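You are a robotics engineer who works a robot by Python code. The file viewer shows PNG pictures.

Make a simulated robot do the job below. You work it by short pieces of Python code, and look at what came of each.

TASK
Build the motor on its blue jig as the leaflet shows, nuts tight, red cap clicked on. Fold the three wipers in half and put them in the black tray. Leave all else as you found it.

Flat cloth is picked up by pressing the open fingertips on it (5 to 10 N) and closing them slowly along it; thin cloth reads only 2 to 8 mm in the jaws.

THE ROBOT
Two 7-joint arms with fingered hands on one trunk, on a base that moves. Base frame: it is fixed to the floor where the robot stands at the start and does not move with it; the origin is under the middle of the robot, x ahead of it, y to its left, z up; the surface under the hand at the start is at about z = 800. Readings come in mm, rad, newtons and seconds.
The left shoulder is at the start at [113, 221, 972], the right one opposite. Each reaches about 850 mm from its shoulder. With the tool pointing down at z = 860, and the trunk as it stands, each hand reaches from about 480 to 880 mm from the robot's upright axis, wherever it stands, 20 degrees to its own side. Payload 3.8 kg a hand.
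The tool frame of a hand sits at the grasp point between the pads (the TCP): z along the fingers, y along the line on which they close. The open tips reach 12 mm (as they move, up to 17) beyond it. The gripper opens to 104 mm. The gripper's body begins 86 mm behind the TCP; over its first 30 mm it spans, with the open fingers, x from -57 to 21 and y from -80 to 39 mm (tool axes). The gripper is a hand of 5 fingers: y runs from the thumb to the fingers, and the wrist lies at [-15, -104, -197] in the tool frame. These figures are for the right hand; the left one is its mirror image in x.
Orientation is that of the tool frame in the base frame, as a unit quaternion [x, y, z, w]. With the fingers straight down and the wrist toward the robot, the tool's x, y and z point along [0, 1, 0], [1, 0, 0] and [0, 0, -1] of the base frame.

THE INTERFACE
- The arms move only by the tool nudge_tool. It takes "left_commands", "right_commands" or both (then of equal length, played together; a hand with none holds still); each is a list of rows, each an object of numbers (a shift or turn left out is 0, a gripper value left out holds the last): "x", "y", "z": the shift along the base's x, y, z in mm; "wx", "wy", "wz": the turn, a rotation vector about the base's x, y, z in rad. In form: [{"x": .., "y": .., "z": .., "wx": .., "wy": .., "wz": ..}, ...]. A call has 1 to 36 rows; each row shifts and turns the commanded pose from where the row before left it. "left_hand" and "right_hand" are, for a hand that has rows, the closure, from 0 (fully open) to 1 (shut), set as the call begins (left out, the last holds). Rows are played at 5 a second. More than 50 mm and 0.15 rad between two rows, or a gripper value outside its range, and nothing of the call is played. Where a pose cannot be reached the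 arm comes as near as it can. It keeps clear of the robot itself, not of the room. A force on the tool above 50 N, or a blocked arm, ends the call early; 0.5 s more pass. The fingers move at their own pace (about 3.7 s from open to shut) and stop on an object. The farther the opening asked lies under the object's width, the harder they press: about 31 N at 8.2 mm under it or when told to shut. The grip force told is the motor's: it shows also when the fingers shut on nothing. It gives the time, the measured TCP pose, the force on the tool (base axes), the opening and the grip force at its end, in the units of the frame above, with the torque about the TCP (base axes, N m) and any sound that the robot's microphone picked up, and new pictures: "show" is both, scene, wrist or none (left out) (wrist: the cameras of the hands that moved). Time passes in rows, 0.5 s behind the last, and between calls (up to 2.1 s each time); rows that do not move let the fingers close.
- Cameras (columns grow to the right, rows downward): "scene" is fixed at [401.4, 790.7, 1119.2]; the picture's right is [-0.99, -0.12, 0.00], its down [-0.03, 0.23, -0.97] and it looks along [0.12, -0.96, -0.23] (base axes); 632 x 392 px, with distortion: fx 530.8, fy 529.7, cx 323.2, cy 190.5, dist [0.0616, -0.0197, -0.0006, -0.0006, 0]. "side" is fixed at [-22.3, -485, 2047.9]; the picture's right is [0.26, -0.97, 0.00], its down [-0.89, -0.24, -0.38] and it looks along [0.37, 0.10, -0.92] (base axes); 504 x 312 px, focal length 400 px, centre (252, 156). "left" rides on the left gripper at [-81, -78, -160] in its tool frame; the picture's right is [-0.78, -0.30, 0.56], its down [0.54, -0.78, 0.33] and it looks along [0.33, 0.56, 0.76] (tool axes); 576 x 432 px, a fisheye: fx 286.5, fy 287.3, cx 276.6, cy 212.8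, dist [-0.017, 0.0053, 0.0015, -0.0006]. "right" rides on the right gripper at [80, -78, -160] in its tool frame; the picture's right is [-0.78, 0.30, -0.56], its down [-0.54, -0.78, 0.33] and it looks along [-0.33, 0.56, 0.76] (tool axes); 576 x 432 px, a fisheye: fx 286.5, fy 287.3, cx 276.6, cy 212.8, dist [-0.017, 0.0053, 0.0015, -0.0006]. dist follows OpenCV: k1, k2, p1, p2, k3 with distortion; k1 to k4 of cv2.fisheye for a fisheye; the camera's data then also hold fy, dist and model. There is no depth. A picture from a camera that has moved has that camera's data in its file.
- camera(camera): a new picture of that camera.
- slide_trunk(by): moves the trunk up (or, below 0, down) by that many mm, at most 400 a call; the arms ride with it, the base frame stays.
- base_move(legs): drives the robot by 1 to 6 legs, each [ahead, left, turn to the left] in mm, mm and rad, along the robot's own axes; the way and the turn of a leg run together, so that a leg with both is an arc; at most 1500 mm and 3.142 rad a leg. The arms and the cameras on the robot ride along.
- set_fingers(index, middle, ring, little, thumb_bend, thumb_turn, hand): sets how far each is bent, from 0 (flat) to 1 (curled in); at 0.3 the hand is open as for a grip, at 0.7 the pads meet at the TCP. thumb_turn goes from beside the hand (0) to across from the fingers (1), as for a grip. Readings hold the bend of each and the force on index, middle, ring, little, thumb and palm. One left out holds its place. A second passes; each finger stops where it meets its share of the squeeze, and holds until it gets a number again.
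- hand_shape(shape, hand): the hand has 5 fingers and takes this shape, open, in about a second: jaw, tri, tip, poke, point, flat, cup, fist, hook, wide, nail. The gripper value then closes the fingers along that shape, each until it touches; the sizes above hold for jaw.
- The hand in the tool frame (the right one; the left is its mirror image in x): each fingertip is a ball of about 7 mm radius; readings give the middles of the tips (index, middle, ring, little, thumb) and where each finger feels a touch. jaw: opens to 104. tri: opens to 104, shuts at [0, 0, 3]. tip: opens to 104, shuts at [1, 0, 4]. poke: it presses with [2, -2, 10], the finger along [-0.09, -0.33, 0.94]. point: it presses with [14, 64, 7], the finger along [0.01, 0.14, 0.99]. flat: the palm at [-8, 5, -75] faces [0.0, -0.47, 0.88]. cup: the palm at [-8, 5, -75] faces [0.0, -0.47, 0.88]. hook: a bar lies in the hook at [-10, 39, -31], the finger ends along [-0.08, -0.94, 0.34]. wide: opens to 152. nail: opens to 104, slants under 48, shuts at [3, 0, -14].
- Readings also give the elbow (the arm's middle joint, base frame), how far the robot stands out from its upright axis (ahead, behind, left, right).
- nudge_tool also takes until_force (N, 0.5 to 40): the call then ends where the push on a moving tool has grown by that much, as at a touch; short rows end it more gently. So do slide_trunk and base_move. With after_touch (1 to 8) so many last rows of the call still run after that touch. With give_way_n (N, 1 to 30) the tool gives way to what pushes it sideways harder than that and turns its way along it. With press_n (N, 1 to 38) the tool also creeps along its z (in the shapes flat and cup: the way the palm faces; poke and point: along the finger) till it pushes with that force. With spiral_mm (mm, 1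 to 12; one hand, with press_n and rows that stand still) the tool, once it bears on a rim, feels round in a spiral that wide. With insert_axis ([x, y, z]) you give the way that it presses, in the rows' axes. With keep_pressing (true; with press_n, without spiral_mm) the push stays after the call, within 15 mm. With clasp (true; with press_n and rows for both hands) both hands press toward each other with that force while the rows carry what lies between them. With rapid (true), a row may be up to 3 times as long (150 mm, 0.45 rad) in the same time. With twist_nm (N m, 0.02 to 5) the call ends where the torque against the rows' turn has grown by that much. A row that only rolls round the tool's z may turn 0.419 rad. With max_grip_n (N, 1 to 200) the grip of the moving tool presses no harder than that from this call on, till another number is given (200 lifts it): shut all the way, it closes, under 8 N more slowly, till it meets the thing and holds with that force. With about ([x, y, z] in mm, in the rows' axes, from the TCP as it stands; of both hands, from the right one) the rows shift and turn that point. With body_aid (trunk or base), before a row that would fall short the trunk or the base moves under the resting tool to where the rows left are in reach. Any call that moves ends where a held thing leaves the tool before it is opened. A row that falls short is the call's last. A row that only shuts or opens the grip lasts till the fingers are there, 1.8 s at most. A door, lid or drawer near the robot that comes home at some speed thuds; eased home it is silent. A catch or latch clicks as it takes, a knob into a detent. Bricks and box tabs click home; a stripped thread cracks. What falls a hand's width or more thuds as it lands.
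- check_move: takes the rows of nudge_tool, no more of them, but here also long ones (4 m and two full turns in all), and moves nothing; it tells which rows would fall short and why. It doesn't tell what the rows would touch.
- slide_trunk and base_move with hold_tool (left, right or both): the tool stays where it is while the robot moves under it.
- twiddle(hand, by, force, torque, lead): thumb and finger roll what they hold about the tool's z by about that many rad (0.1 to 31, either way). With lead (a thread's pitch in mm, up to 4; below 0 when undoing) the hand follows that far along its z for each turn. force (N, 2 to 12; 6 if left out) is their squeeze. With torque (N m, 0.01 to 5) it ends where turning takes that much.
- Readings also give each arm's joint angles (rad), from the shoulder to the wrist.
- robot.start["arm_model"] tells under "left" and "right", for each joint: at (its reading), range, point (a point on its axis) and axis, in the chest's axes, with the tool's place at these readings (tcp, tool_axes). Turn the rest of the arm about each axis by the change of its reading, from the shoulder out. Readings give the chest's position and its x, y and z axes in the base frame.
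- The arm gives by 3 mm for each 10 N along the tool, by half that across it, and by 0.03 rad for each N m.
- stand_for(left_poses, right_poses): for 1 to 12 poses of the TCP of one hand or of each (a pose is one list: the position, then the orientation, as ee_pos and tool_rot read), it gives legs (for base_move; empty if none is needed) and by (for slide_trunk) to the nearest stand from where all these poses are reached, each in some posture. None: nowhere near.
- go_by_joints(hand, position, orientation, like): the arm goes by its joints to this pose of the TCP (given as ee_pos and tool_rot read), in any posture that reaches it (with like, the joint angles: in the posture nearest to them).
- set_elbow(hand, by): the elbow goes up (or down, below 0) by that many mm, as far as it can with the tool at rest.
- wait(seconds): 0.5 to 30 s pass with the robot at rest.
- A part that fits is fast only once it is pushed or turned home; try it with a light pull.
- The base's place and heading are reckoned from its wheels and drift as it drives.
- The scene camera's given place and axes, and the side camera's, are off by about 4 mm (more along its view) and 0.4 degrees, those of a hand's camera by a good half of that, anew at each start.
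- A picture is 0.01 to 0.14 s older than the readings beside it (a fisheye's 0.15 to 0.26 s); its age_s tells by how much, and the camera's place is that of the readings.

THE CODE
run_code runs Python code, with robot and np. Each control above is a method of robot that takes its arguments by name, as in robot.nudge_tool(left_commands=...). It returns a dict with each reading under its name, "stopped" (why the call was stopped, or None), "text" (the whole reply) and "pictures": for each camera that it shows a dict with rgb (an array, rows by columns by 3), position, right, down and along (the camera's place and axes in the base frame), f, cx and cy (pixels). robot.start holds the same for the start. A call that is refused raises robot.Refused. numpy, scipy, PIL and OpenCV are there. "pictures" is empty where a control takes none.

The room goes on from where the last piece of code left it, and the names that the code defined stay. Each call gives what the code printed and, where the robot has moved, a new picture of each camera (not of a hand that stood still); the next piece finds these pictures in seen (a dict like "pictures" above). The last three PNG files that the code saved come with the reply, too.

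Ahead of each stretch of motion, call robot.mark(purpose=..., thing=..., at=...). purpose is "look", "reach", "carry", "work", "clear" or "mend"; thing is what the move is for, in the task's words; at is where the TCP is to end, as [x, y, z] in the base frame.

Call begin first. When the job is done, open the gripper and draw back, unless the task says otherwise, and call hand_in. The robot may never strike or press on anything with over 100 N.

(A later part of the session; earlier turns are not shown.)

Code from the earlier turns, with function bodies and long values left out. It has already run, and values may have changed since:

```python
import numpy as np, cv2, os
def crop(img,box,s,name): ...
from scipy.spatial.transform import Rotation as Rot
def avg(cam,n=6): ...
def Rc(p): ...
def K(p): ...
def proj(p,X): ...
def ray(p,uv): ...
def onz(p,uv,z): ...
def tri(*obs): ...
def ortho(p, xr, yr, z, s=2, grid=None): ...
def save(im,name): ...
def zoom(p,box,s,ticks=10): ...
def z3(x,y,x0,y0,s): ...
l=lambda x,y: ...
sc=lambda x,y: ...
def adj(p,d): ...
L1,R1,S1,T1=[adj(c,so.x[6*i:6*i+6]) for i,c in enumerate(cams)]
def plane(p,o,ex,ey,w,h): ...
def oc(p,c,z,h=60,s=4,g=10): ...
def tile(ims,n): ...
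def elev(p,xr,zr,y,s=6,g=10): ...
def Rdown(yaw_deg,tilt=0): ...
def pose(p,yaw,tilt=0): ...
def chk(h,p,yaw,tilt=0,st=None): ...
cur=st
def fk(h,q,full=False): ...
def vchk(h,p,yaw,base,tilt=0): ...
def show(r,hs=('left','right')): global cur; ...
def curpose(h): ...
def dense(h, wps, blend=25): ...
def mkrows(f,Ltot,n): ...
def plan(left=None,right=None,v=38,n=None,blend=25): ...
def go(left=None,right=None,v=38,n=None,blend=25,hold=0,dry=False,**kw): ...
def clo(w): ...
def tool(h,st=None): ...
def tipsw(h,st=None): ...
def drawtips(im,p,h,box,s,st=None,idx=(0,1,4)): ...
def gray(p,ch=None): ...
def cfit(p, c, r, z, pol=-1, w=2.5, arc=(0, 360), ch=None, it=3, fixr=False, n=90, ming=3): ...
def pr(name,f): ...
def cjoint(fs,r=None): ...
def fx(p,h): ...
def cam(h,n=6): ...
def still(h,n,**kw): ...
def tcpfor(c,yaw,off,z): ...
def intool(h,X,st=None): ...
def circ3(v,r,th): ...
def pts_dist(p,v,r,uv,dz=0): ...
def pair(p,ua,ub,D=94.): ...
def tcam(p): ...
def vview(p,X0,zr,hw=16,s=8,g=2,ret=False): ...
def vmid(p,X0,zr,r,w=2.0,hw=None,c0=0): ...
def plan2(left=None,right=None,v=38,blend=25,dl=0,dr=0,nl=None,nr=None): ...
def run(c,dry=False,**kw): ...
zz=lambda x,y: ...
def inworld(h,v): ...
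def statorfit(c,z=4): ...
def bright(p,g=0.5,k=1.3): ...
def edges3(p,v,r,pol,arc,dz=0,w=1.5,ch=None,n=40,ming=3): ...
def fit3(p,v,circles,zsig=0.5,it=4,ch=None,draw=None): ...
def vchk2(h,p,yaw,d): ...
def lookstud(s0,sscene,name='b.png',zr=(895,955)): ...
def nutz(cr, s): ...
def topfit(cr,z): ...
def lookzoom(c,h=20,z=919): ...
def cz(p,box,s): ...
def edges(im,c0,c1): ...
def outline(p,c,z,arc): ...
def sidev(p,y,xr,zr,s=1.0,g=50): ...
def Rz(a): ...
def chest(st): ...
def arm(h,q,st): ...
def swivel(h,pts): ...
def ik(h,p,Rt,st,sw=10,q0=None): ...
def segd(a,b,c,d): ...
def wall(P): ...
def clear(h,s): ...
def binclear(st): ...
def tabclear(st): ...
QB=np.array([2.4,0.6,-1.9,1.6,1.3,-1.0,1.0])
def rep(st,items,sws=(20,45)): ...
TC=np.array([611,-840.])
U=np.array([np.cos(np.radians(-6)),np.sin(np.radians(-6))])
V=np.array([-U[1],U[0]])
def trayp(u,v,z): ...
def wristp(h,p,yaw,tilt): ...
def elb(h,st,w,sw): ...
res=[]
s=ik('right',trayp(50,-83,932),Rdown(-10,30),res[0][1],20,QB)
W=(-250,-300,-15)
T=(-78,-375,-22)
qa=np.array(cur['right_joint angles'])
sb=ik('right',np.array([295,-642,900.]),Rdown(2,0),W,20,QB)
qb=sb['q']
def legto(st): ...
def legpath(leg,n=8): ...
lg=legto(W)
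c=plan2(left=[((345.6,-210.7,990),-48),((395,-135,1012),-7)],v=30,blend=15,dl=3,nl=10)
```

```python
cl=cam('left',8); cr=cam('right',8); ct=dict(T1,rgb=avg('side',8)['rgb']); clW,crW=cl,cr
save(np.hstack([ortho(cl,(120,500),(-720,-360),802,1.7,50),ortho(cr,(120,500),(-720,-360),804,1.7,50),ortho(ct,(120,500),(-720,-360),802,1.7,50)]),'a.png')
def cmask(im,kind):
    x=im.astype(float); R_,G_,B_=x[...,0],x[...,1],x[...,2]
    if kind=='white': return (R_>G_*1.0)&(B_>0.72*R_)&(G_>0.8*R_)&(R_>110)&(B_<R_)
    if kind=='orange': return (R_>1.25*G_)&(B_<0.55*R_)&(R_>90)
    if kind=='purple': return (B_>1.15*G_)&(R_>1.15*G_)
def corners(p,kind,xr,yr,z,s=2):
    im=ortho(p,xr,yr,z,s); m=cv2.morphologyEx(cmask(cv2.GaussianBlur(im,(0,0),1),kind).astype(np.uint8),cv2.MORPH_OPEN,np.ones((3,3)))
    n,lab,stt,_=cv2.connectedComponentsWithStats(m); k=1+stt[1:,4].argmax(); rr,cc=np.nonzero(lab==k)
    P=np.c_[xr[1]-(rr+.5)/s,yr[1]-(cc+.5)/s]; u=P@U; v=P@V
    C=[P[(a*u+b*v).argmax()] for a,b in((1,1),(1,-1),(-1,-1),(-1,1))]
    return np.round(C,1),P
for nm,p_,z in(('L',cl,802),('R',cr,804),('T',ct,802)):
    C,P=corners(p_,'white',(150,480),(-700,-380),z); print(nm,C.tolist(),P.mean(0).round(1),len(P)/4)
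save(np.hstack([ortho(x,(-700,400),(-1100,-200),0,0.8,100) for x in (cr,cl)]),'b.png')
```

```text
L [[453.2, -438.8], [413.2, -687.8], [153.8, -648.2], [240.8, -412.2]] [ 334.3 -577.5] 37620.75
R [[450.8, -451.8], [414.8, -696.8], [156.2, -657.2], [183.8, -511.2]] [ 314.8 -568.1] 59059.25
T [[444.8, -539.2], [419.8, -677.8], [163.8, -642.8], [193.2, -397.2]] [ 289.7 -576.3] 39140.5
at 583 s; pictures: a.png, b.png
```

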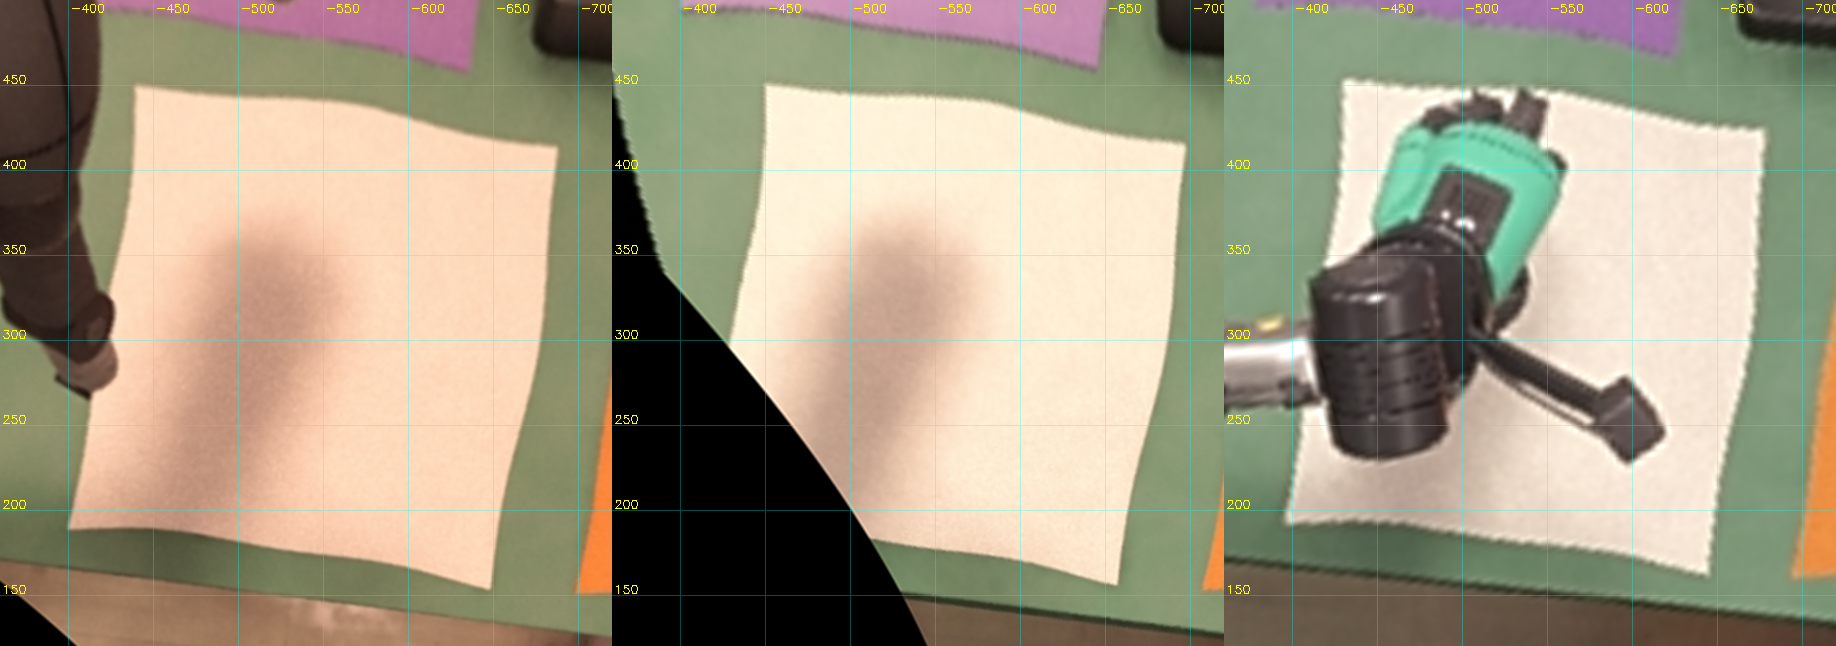

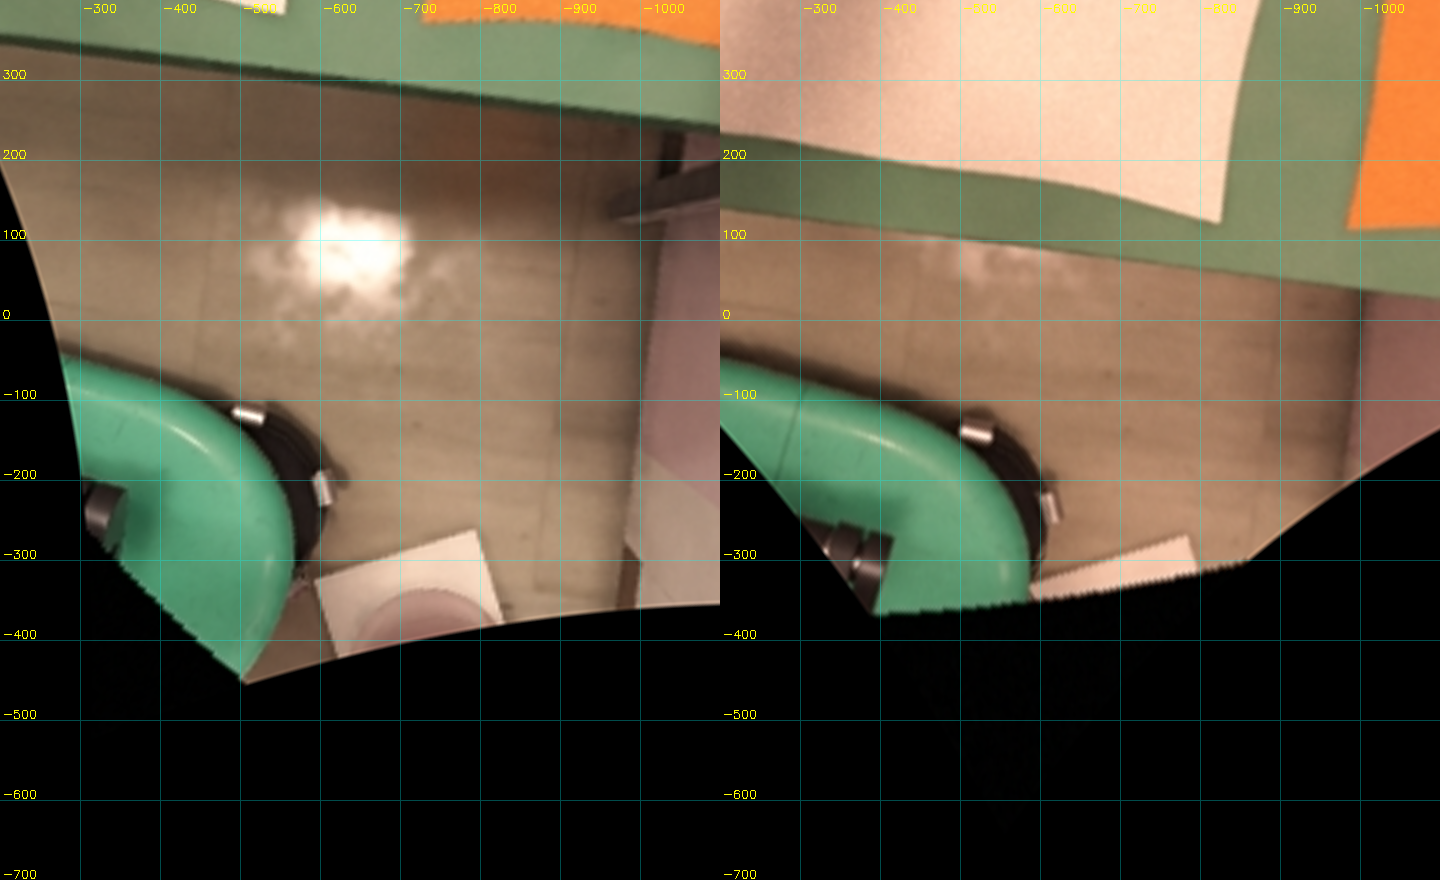

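```python
GL=np.array([316.5,-451.]); GR=np.array([288.5,-660.]); YL,YR=-23.5,-4.5
robot.mark(purpose='reach',thing='white wiper',at=[316.5,-451,815])
go(left=[(np.r_[GL+[-8,-12],930],YL),(np.r_[GL,865],YL)],v=26,blend=25,n=10,left_hand=clo(45))
b=cur['robot x, y, heading']; st=(b[0],b[1],np.degrees(b[2]))
sb=ik('right',np.r_[GR,880],Rdown(YR),st,20,QB); print(sb['q'].round(2))
robot.mark(purpose='reach',thing='white wiper',at=[288.5,-660,815])
r=show(robot.go_by_joints(hand='right',position=[float(GR[0]),float(GR[1]),880.],orientation=Rdown(YR).as_quat().tolist(),like=sb['q'].tolist()))
print(cur['right_joint angles'],cur['right_elbow'],cur['left_elbow'])
cl=cam('left',4); cr=cam('right',4)
save(np.hstack([ortho(cl,(120,500),(-720,-360),802,1.7,50),ortho(cr,(120,500),(-720,-360),804,1.7,50)]),'a.png')
```

```text
t 587.5 stopped: None
left [ 316.4 -451.2  865.1] yaw -23.5 z [-0.001  0.002 -1.   ] F [-0.5, 0.5, 0.3] M [-0.06, -0.05, -0.01] w 43.8 g 0.1 [0.1, 0.1, 0.0, 0.0, 0.0, 0.1]
  | left joints allow a turn about the tool's z of: [2.618, -2.269]
[ 2.71  0.92 -2.18  1.87  1.57 -0.97  0.75]
t 592.8 stopped: None
left [ 316.6 -451.4  865.2] yaw -23.5 z [-0.001  0.002 -1.   ] F [-0.2, 0.1, -0.3] M [-0.04, -0.06, 0.01] w 43.8 g 0.0 [0.1, 0.0, 0.0, 0.1, 0.1, 0.0]
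right [ 289.1 -660.1  879.7] yaw -4.3 z [-0.001  0.004 -1.   ] F [-0.9, 0.1, 0.0] M [-0.02, -0.13, -0.03] w 102.2 g 0.0 [0.1, 0.0, 0.1, 0.1, 0.1, 0.1]
[-0.506, 2.192, 1.058, 1.862, 1.543, -1.016, 0.731] [-114.1, -808.9, 1078.9] [191.1, -68.1, 1055.0]
at 593 s; pictures: scene, right, left, side, a.png
```

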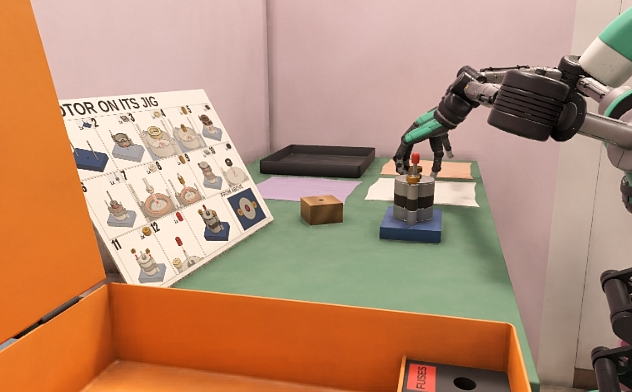

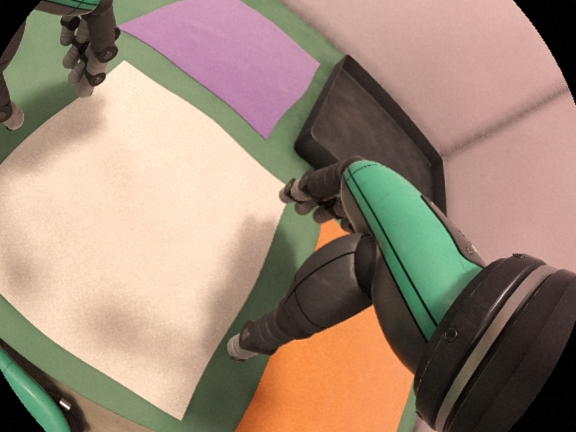

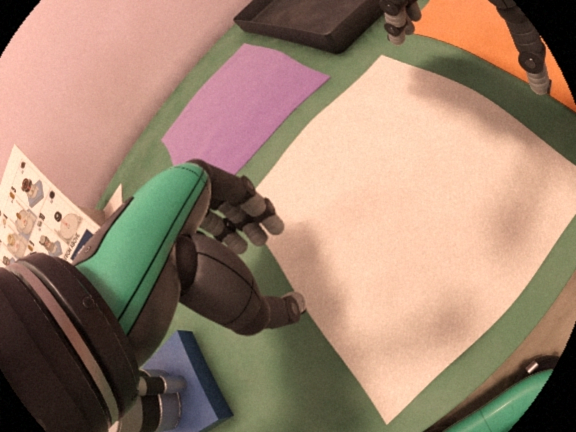

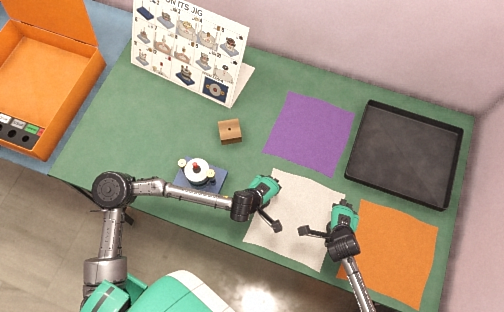

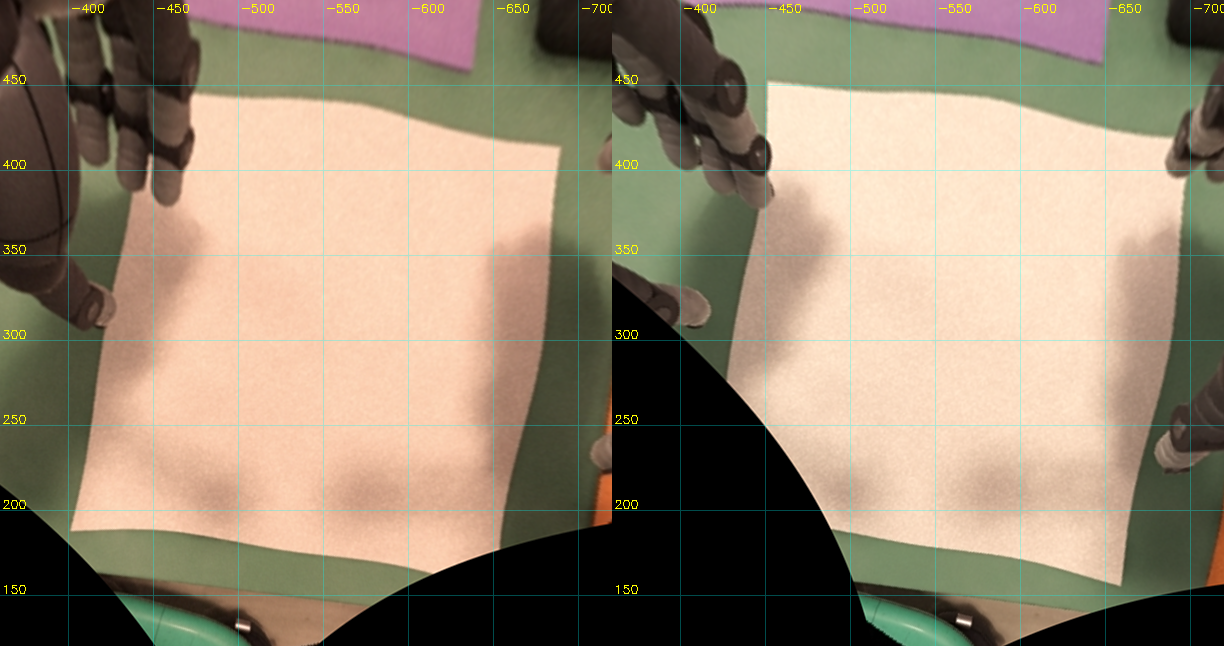

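```python
print(r['text'][-600:])
def curst():
    b=cur['robot x, y, heading']; return (b[0],b[1],np.degrees(b[2]))
def virt(st,p,Rt):
    c_=curst(); Rr=Rz(c_[2]-st[2]); return np.array([c_[0],c_[1],0])+Rr.apply(np.array(p)-[st[0],st[1],0]),Rr*Rt
def vpath(st,**hs):
    c={}
    for h,ws in hs.items():
        p,Rp=np.array(cur[h+'_ee_pos']),Rot.from_quat(cur[h+'_tool_rot']); rows=[]
        for (X,yaw,tilt) in ws:
            X2,R2=virt(st,X,Rdown(yaw,tilt)); d=X2-p; w=(R2*Rp.inv()).as_rotvec(); rows.append(dict(x=d[0],y=d[1],z=d[2],wx=w[0],wy=w[1],wz=w[2])); p,Rp=X2,R2
        c[h+'_commands']=rows
    return robot.check_move(**c)['text']
print(vpath(T,right=[(trayp(-150,-50,990),-10,10),(trayp(50,-83,932),-10,30),(trayp(-90,-83,822),-10,5)],left=[(trayp(-150,145,990),-30,10),(trayp(50,112,932),-30,30),(trayp(-90,112,822),-30,5)]))
qa=np.array(cur['right_joint angles'])
for tgt in ((288.5,-660,880),(270,-700,950)):
    qb=ik('right',np.array(tgt,float),Rdown(YR),curst(),15,QB)['q']; print(qb.round(2))
    for t in np.linspace(0,1,7):
        P,O,pts,_=arm('right',qa+(qb-qa)*t,curst()); print(P.round(),O[:,2].round(2),'elbow',pts[3].round(),int(wall(pts[3])),'cam',(P+O@[80,-78,-160]).round())
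```

```text
ape: jaw
right_bend: [0.3, 0.3, 0.3, 0.33, 0.3, 0.97]
right_finger forces: [0.1, 0.0, 0.1, 0.1, 0.1, 0.1]
right_fingertips: [[5.4, 58.6, 2.8], [-10.3, 59.4, 4.0], [-27.1, 58.6, 0.4], [-41.4, 54.1, -18.4], [-0.3, -60.3, 0.4]]
right_joint angles: [-0.506, 2.192, 1.058, 1.862, 1.543, -1.016, 0.731]
right_elbow: [-114.1, -808.9, 1078.9]
trunk travel left (down, up): [-76.0, 380.0]
robot x, y, heading: [-250.5, -311.0, -0.278]
stands out: [690.0, 370.0, 410.0, 520.0]
chest position: [-179.1, -329.7, 984.0]
chest axes: [[0.8945, -0.2526, -0.3688], [0.2718, 0.9623, 0.0002], [0.3549, -0.1005, 0.9295]]
right hand would fall short: row 2 (row 2: joint 2 at its end (1 is at the shoulder); short by 17.0 mm and 0.035 rad; another posture of the arm reaches the last pose; with body_aid the robot looks for a place from which the rows are in reach)
left fingertips at the last pose, as now bent (base frame): [[418.0, -605.0, 821.0], [425.0, -589.0, 821.0], [432.0, -574.0, 825.0], [439.0, -562.0, 837.0], [367.0, -576.0, 816.0]]
right fingertips at the last pose, as now bent (base frame): [[452.0, -783.0, 825.0], [451.0, -799.0, 824.0], [450.0, -815.0, 828.0], [442.0, -830.0, 845.0], [334.0, -780.0, 816.0]]
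[ 2.6   0.96 -2.04  1.87  1.52 -1.04  0.75]
[ 289. -662.  882.] [ 0.  0. -1.] elbow [-113. -811. 1081.] 175 cam [ 217. -576. 1043.]
[ 234. -814.  913.] [ 0.06 -0.02 -1.  ] elbow [-207. -825. 1085.] 152 cam [ 183. -708. 1069.]
[ 186. -877.  893.] [ 0.14  0.13 -0.98] elbow [-262. -835. 1036.] 137 cam [ 142. -789. 1061.]
[ 200. -847.  854.] [ 0.18  0.32 -0.93] elbow [-256. -844.  977.] 129 cam [ 145. -794. 1034.]
[ 249. -757.  844.] [ 0.13  0.41 -0.9 ] elbow [-200. -848.  954.] 130 cam [ 183. -728. 1026.]
[ 281. -671.  858.] [ 0.04  0.31 -0.95] elbow [-137. -840.  991.] 144 cam [ 211. -633. 1036.]
[ 288. -660.  880.] [-0. -0. -1.] elbow [-112. -813. 1075.] 173 cam [ 217. -574. 1040.]
[ 2.84  0.99 -2.15  1.78  1.73 -1.1   0.55]
[ 289. -662.  882.] [ 0.  0. -1.] elbow [-113. -811. 1081.] 175 cam [ 217. -576. 1043.]
[ 230. -818.  925.] [ 0.06 -0.01 -1.  ] elbow [-210. -824. 1088.] 153 cam [ 179. -712. 1080.]
[ 180. -882.  912.] [ 0.15  0.15 -0.98] elbow [-267. -833. 1039.] 138 cam [ 132. -797. 1082.]
[ 194. -853.  883.] [ 0.19  0.35 -0.92] elbow [-259. -843.  982.] 129 cam [ 133. -805. 1062.]
[ 242. -768.  884.] [ 0.13  0.43 -0.89] elbow [-204. -848.  967.] 129 cam [ 170. -745. 1064.]
[ 271. -694.  909.] [ 0.03  0.31 -0.95] elbow [-150. -840. 1014.] 143 cam [ 197. -659. 1086.]
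[ 270. -700.  950.] [-0. -0. -1.] elbow [-144. -811. 1101.] 172 cam [ 199. -614. 1110.]
at 593 s; pictures: scene, side
```

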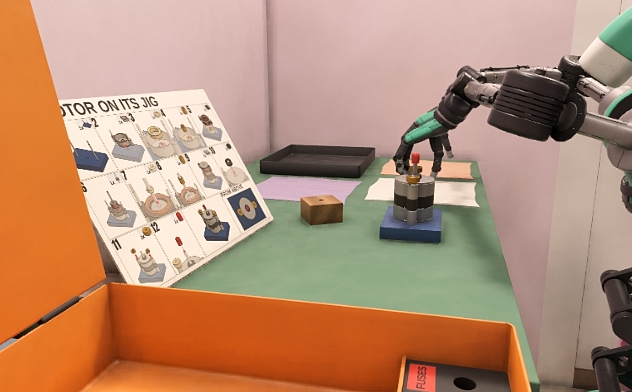

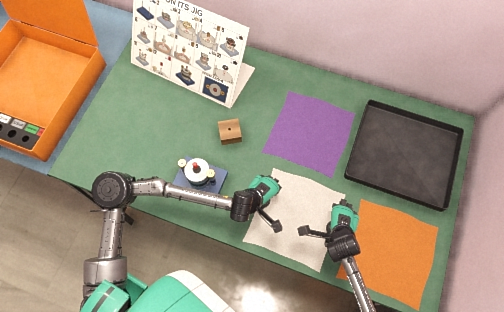

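```python
def ang(st,e):
    cp,cR=chest(st); s=cp+cR@np.array([39.6,-221,0]); return np.degrees(np.arccos(np.dot((e-s)/np.linalg.norm(e-s),-cR[:,1])))
s=ik('right',np.r_[GR,880],Rdown(YR),curst(),20); print(s['q'].round(2),np.degrees(s['q'][1])-90,ang(curst(),s['pts'][3]))
for u0,t0_ in ((50,30),(35,30),(35,35)):
  res=[]
  for x in range(-110,-39,10):
    for y in range(-460,-299,10):
      for th in range(-30,9,3):
        st=(x,y,th)
        eL,dL=elb('left',st,wristp('left',trayp(u0,112,932),-30,t0_),10); eR,dR=elb('right',st,wristp('right',trayp(u0,-83,932),-10,t0_),5)
        eR1,_=elb('right',st,wristp('right',trayp(u0-140,-83,822),-10,0),10); eL1,_=elb('left',st,wristp('left',trayp(u0-140,112,822),-30,0),10)
        m=[(615-dL)*1.5,(615-dR)*1.5,(60-ang(st,eR))*5,wall(eR1)-85,binclear(st)+30,tabclear(st)-15,np.linalg.norm(eL1-[346,-210,950])-93]
        res.append((round(min(m)),st,np.round(m)))
  res.sort(key=lambda t:-t[0]); print(u0,t0_)
  for r_ in res[:4]: print(r_)
```

```text
[-0.44  2.22  0.97  1.87  1.57 -0.97  0.75] 37.24393009001747 42.12388905403296
50 30
(25, (-70, -380, -18), array([27., 56., 26., 28., 59., 25., 50.]))
(18, (-70, -390, -18), array([38., 64., 28., 18., 50., 24., 50.]))
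(17, (-70, -370, -18), array([17., 49., 24., 38., 68., 26., 51.]))
(16, (-70, -390, -15), array([19., 78., 58., 16., 40., 24., 52.]))
35 30
(26, (-70, -370, -18), array([34., 69., 44., 31., 68., 26., 46.]))
(25, (-80, -380, -18), array([34., 64., 33., 25., 55., 35., 47.]))
(23, (-80, -370, -18), array([23., 56., 31., 35., 64., 36., 48.]))
(23, (-70, -360, -18), array([23., 61., 42., 42., 77., 27., 46.]))
35 35
(35, (-80, -370, -18), array([40., 73., 47., 35., 64., 36., 48.]))
(30, (-90, -370, -18), array([30., 60., 34., 39., 61., 46., 51.]))
(29, (-90, -380, -18), array([41., 68., 35., 29., 52., 45., 49.]))
(29, (-80, -360, -18), array([29., 65., 45., 45., 74., 37., 49.]))
at 593 s; pictures: none, as the robot has not moved
```

```python
T=(-75,-372,-17)
robot.mark(purpose='reach',thing='white wiper',at=[288.5,-660,815])
c=plan2(left=[(np.r_[GL,820],YL)],right=[(np.r_[GR+[0.5,1],822],YR)],nl=11,nr=11)
run(c,right_hand=clo(45))
r=show(robot.nudge_tool(left_commands=[{'x':0}]*6,right_commands=[{'x':0}]*6,press_n=7))
print(cur['left_fingertips'],cur['right_fingertips'])
```

```text
t 596.1 stopped: None
left [ 316.8 -450.4  820.4] yaw -23.5 z [-0.001  0.002 -1.   ] F [-0.3, 0.0, 0.3] M [0.0, -0.01, 0.02] w 43.8 g 0.1 [0.0, 0.0, 0.1, 0.0, 0.0, 0.0]
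right [ 288.1 -659.2  822.3] yaw -4.8 z [-0.001  0.001 -1.   ] F [-0.3, 0.2, 0.4] M [-0.04, -0.02, -0.03] w 45.5 g 0.0 [0.1, 0.0, 0.0, 0.0, 0.1, 0.1]
  | left joints allow a turn about the tool's z of: [2.793, -2.443]
  | right joints allow a turn about the tool's z of: [1.396, -1.92]
t 597.4 stopped: None
left [ 316.5 -449.8  814.2] yaw -23.4 z [ 0.001 -0.002 -1.   ] F [-0.1, 0.6, 7.8] M [0.03, 0.02, 0.05] w 45.0 g 0.0 [0.0, 0.0, 0.0, 0.1, 0.0, 0.1]
right [ 288.6 -659.4  814.3] yaw -4.8 z [ 0.006 -0.    -1.   ] F [0.0, -0.6, 8.6] M [-0.08, -0.02, -0.02] w 46.1 g 0.1 [0.1, 0.1, 0.0, 0.1, 0.1, 0.0]
  | left_mean force: [-0.25, 0.48, 3.6]
  | right_mean force: [0.0, -0.11, 2.54]
  | left joints allow a turn about the tool's z of: [2.793, -2.443]
  | right joints allow a turn about the tool's z of: [1.396, -1.92]
[[-5.8, 29.1, 3.9], [11.1, 28.5, 4.2], [27.8, 30.1, -0.1], [41.4, 31.9, -12.2], [-0.1, -29.8, 2.9]] [[5.9, 28.6, 4.0], [-10.5, 29.9, 4.0], [-26.9, 29.6, -0.1], [-41.8, 32.6, -11.7], [-0.8, -30.3, 3.0]]
at 597 s; pictures: scene, right, left, side
```

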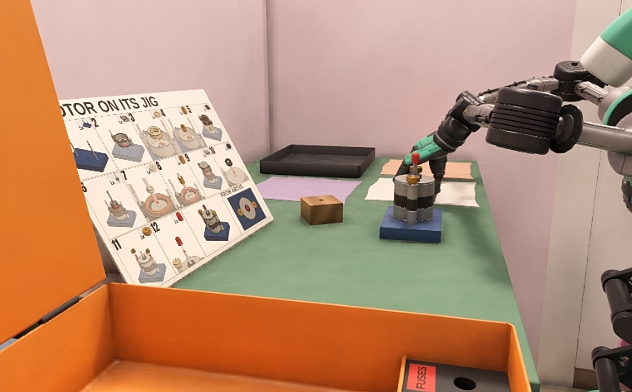

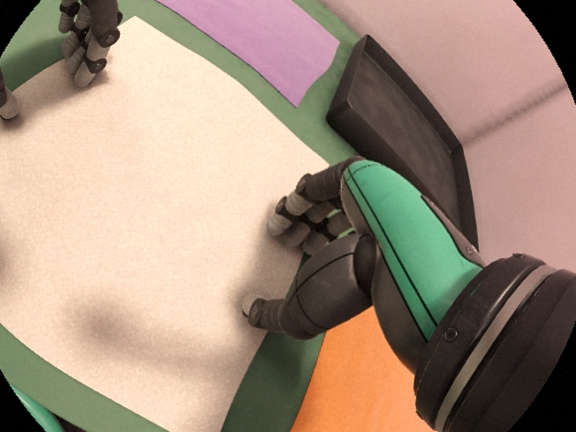

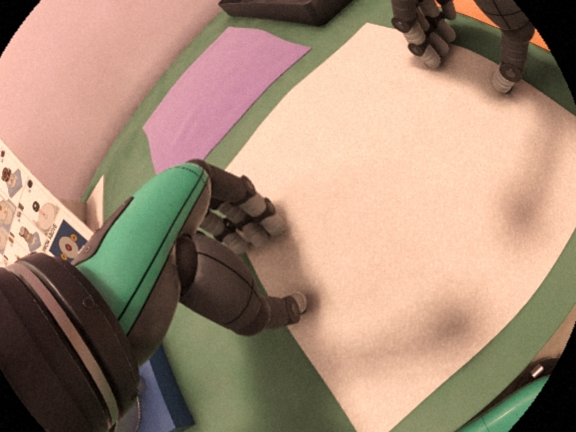

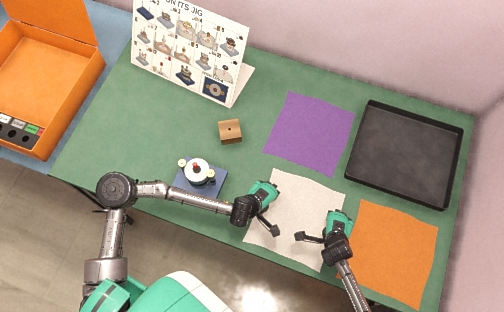

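```python
robot.mark(purpose='work',thing='white wiper',at=[288.5,-660,815])
r=show(robot.nudge_tool(left_commands=[{'x':0}]*11,right_commands=[{'x':0}]*11,press_n=7,left_hand=1.0,right_hand=1.0,max_grip_n=25))
print(cur['left_fingertips'],cur['right_fingertips'])
cl=cam('left',1); cr=cam('right',1)
save(np.hstack([zoom(cl,(200,170,400,370),4),zoom(cr,(160,170,360,370),4)]),'a.png')
save(np.hstack([ortho(cl,(120,500),(-720,-360),802,1.7,50),ortho(cr,(120,500),(-720,-360),804,1.7,50)]),'b.png')
```

```text
t 600.0 stopped: stopped in row 1 (right hand): the held thing left the tool; the commanded pose is now the measured one
left [ 317.8 -450.4  813.7] yaw -23.4 z [ 0.005 -0.004 -1.   ] F [0.4, -1.1, 2.1] M [-0.03, -0.1, -0.01] w 6.6 g 25.5 [0.0, 0.1, 0.0, 0.1, 0.1, 0.0]
right [ 289.4 -659.5  814.3] yaw -4.8 z [ 0.007  0.001 -1.   ] F [0.3, 0.9, 4.9] M [-0.01, -0.1, 0.02] w 6.2 g 0.1 [0.1, 0.0, 0.1, 0.1, 0.0, 0.0]
  | left joints allow a turn about the tool's z of: [2.793, -2.443]
  | right joints allow a turn about the tool's z of: [1.396, -1.92]
  | stopped in row 1 (right hand): the held thing left the tool; the commanded pose is now the measured one
[[-5.6, 11.7, 3.1], [11.4, 4.2, 3.3], [28.0, 3.8, 1.0], [43.4, 6.0, -11.6], [-4.0, 0.0, -2.4]] [[5.7, 5.2, 4.5], [-11.0, 16.2, 4.2], [-26.6, 7.2, 0.5], [-43.5, 8.6, -12.0], [-0.5, -8.6, 2.4]]
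at 602 s; pictures: scene, right, left, side, a.png, b.png
```

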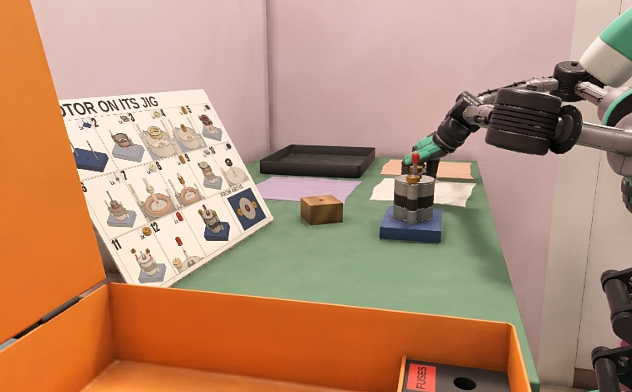

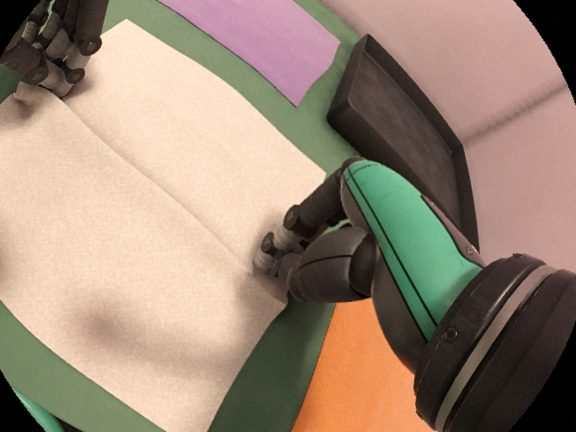

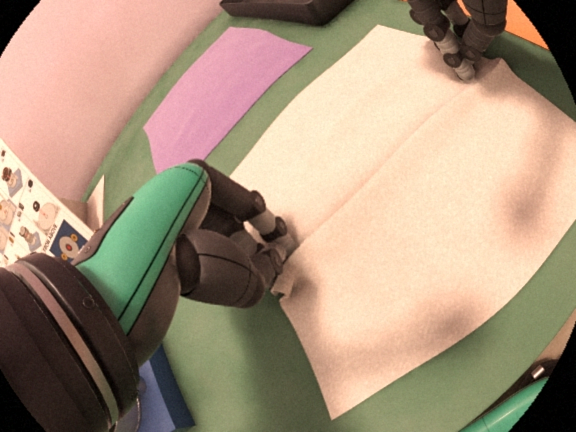

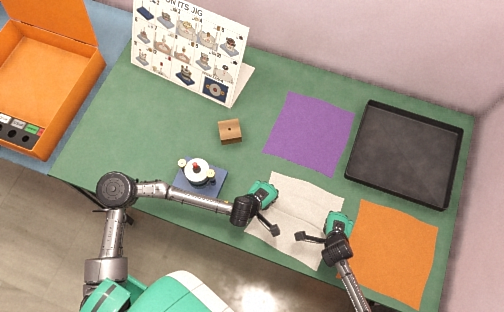

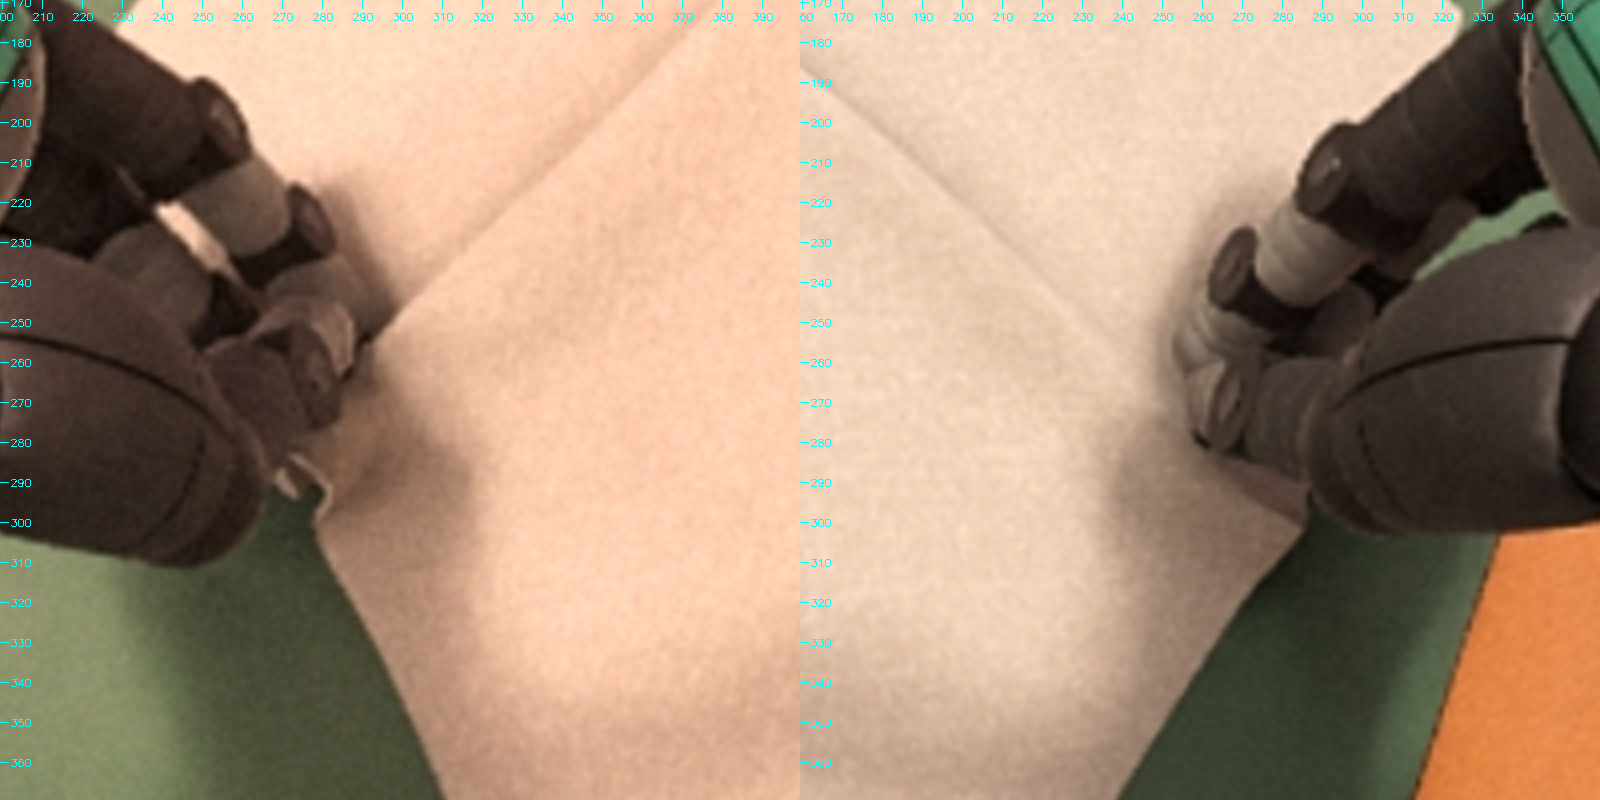

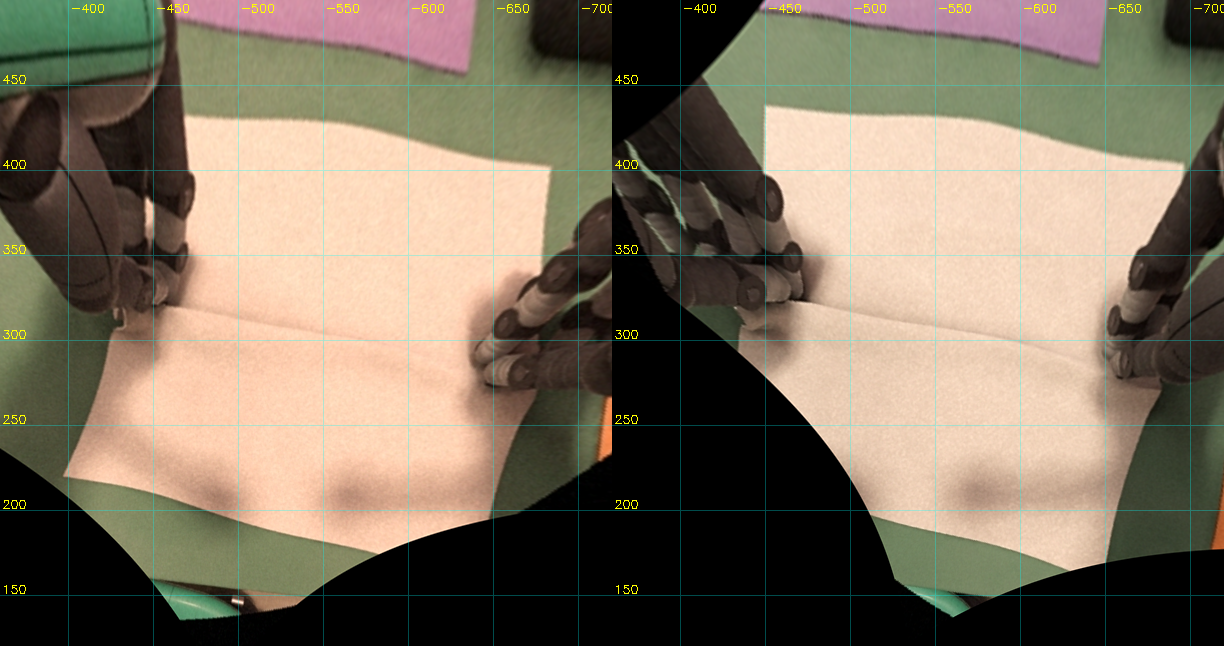

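```python
r=show(robot.nudge_tool(right_commands=[{'x':0}]*4,right_hand=1.0,max_grip_n=25),['right'])
print(cur['right_fingertips'])
robot.mark(purpose='carry',thing='white wiper',at=[288.5,-660,985])
r=show(robot.nudge_tool(left_commands=[{'z':5},{'z':8},{'z':10},{'z':10}],right_commands=[{'z':5},{'z':8},{'z':10},{'z':10}]))
print(cur['left_fingertips'],cur['right_fingertips'])
cl=cam('left',1); cr=cam('right',1)
save(np.hstack([zoom(cl,(200,170,400,370),4),zoom(cr,(160,170,360,370),4)]),'a.png')
```

```text
t 602.5 stopped: None
right [ 288.9 -660.   813.2] yaw -4.8 z [ 0.006 -0.    -1.   ] F [-0.8, 0.3, 3.3] M [-0.07, -0.05, -0.03] w 0.0 g 25.2 [0.0, 0.1, 0.0, 0.0, 0.1, 0.0]
  | left_mean force: [0.43, 0.67, 1.67]
  | right_mean force: [-0.71, 0.21, 3.43]
  | right joints allow a turn about the tool's z of: [1.396, -1.92]
[[5.8, -1.3, 3.3], [-11.4, 9.8, 2.1], [-28.0, 1.9, 0.6], [-43.2, 3.9, -12.0], [-3.9, 4.9, -1.6]]
t 604.4 stopped: None
left [ 317.8 -450.6  845.6] yaw -23.5 z [ 0.002 -0.003 -1.   ] F [-0.4, 0.2, 0.3] M [-0.03, -0.04, -0.01] w 0.0 g 2.7 [0.1, 0.0, 0.1, 0.0, 0.1, 0.0]
right [ 289.5 -659.7  844.8] yaw -4.8 z [ 0.004  0.001 -1.   ] F [-0.4, 0.2, 0.0] M [-0.03, -0.06, -0.03] w 0.1 g 3.5 [0.0, 0.0, 0.1, 0.1, 0.1, 0.0]
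  | left joints allow a turn about the tool's z of: [2.618, -2.269]
  | right joints allow a turn about the tool's z of: [1.396, -1.92]
[[-7.3, 2.2, 0.7], [10.1, -6.8, -2.9], [28.5, 3.3, -0.9], [42.6, 5.0, -12.2], [1.2, 13.2, -6.7]] [[7.6, 1.3, 4.0], [-11.5, 11.7, 3.4], [-27.7, 4.0, 0.9], [-42.3, 6.2, -11.4], [-4.2, 1.9, -1.2]]
at 604 s; pictures: scene, right, left, side, a.png
```

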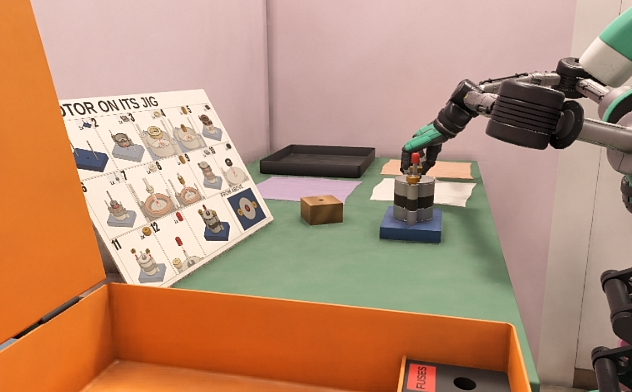

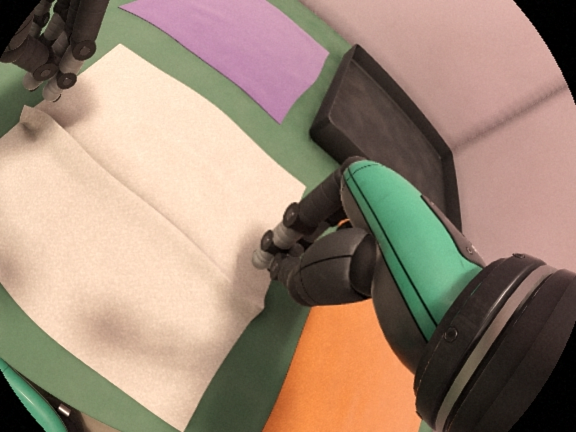

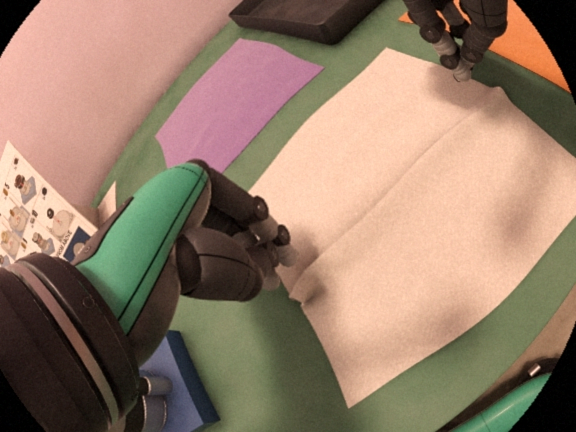

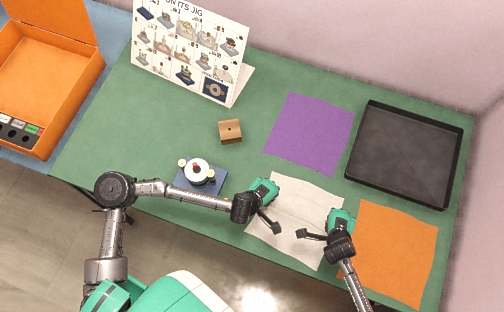

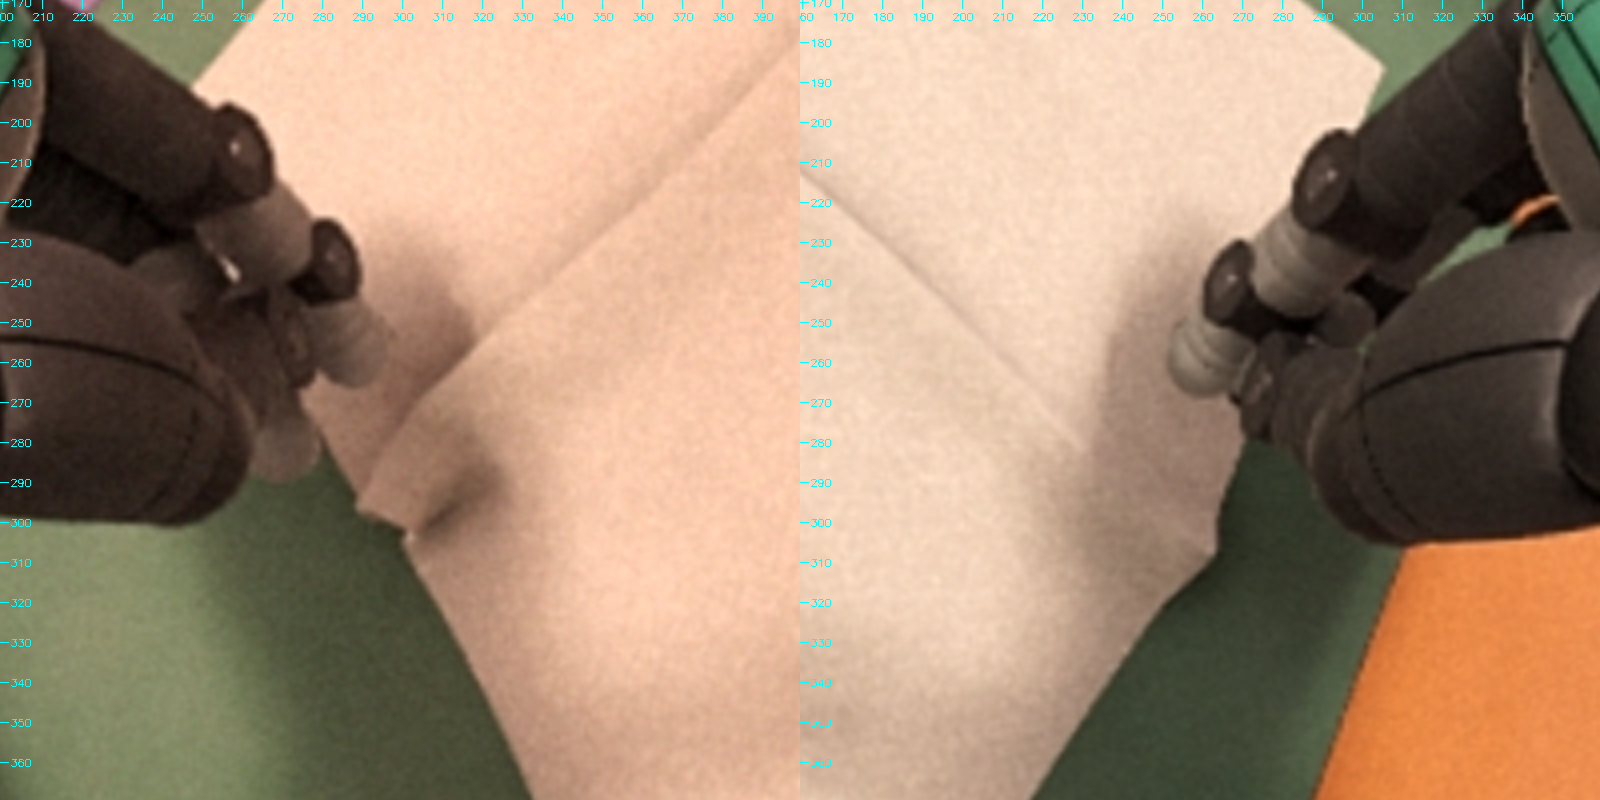

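```python
cl=cam('left',6); cr=cam('right',6); cs=dict(S1,rgb=avg('scene',8)['rgb']); ct=dict(T1,rgb=avg('side',8)['rgb'])
def con(im,lo=90,hi=255): return ((im.astype(float)-lo)/(hi-lo)*255).clip(0,255).astype(np.uint8)
save(np.hstack([ortho(cl,(140,470),(-720,-380),802,2.6,25),ortho(cr,(140,470),(-720,-380),804,2.6,25)]),'a.png')
save(np.vstack([con(zoom(cs,(360,160,490,215),12),100),con(zoom(ct,(235,160,365,215+20),12)[300:900],100)]),'b.png')
save(np.hstack([con(zoom(cr,(0,70,100,170),8),60),con(zoom(cl,(440,50,540,150),8),60)]),'c.png')
print(cl['position'],cr['position'])
```

```text
[ 211.65504 -492.5078  1003.56938] [ 216.38906 -574.32907 1003.20078]
at 604 s; pictures: a.png, b.png, c.png
```

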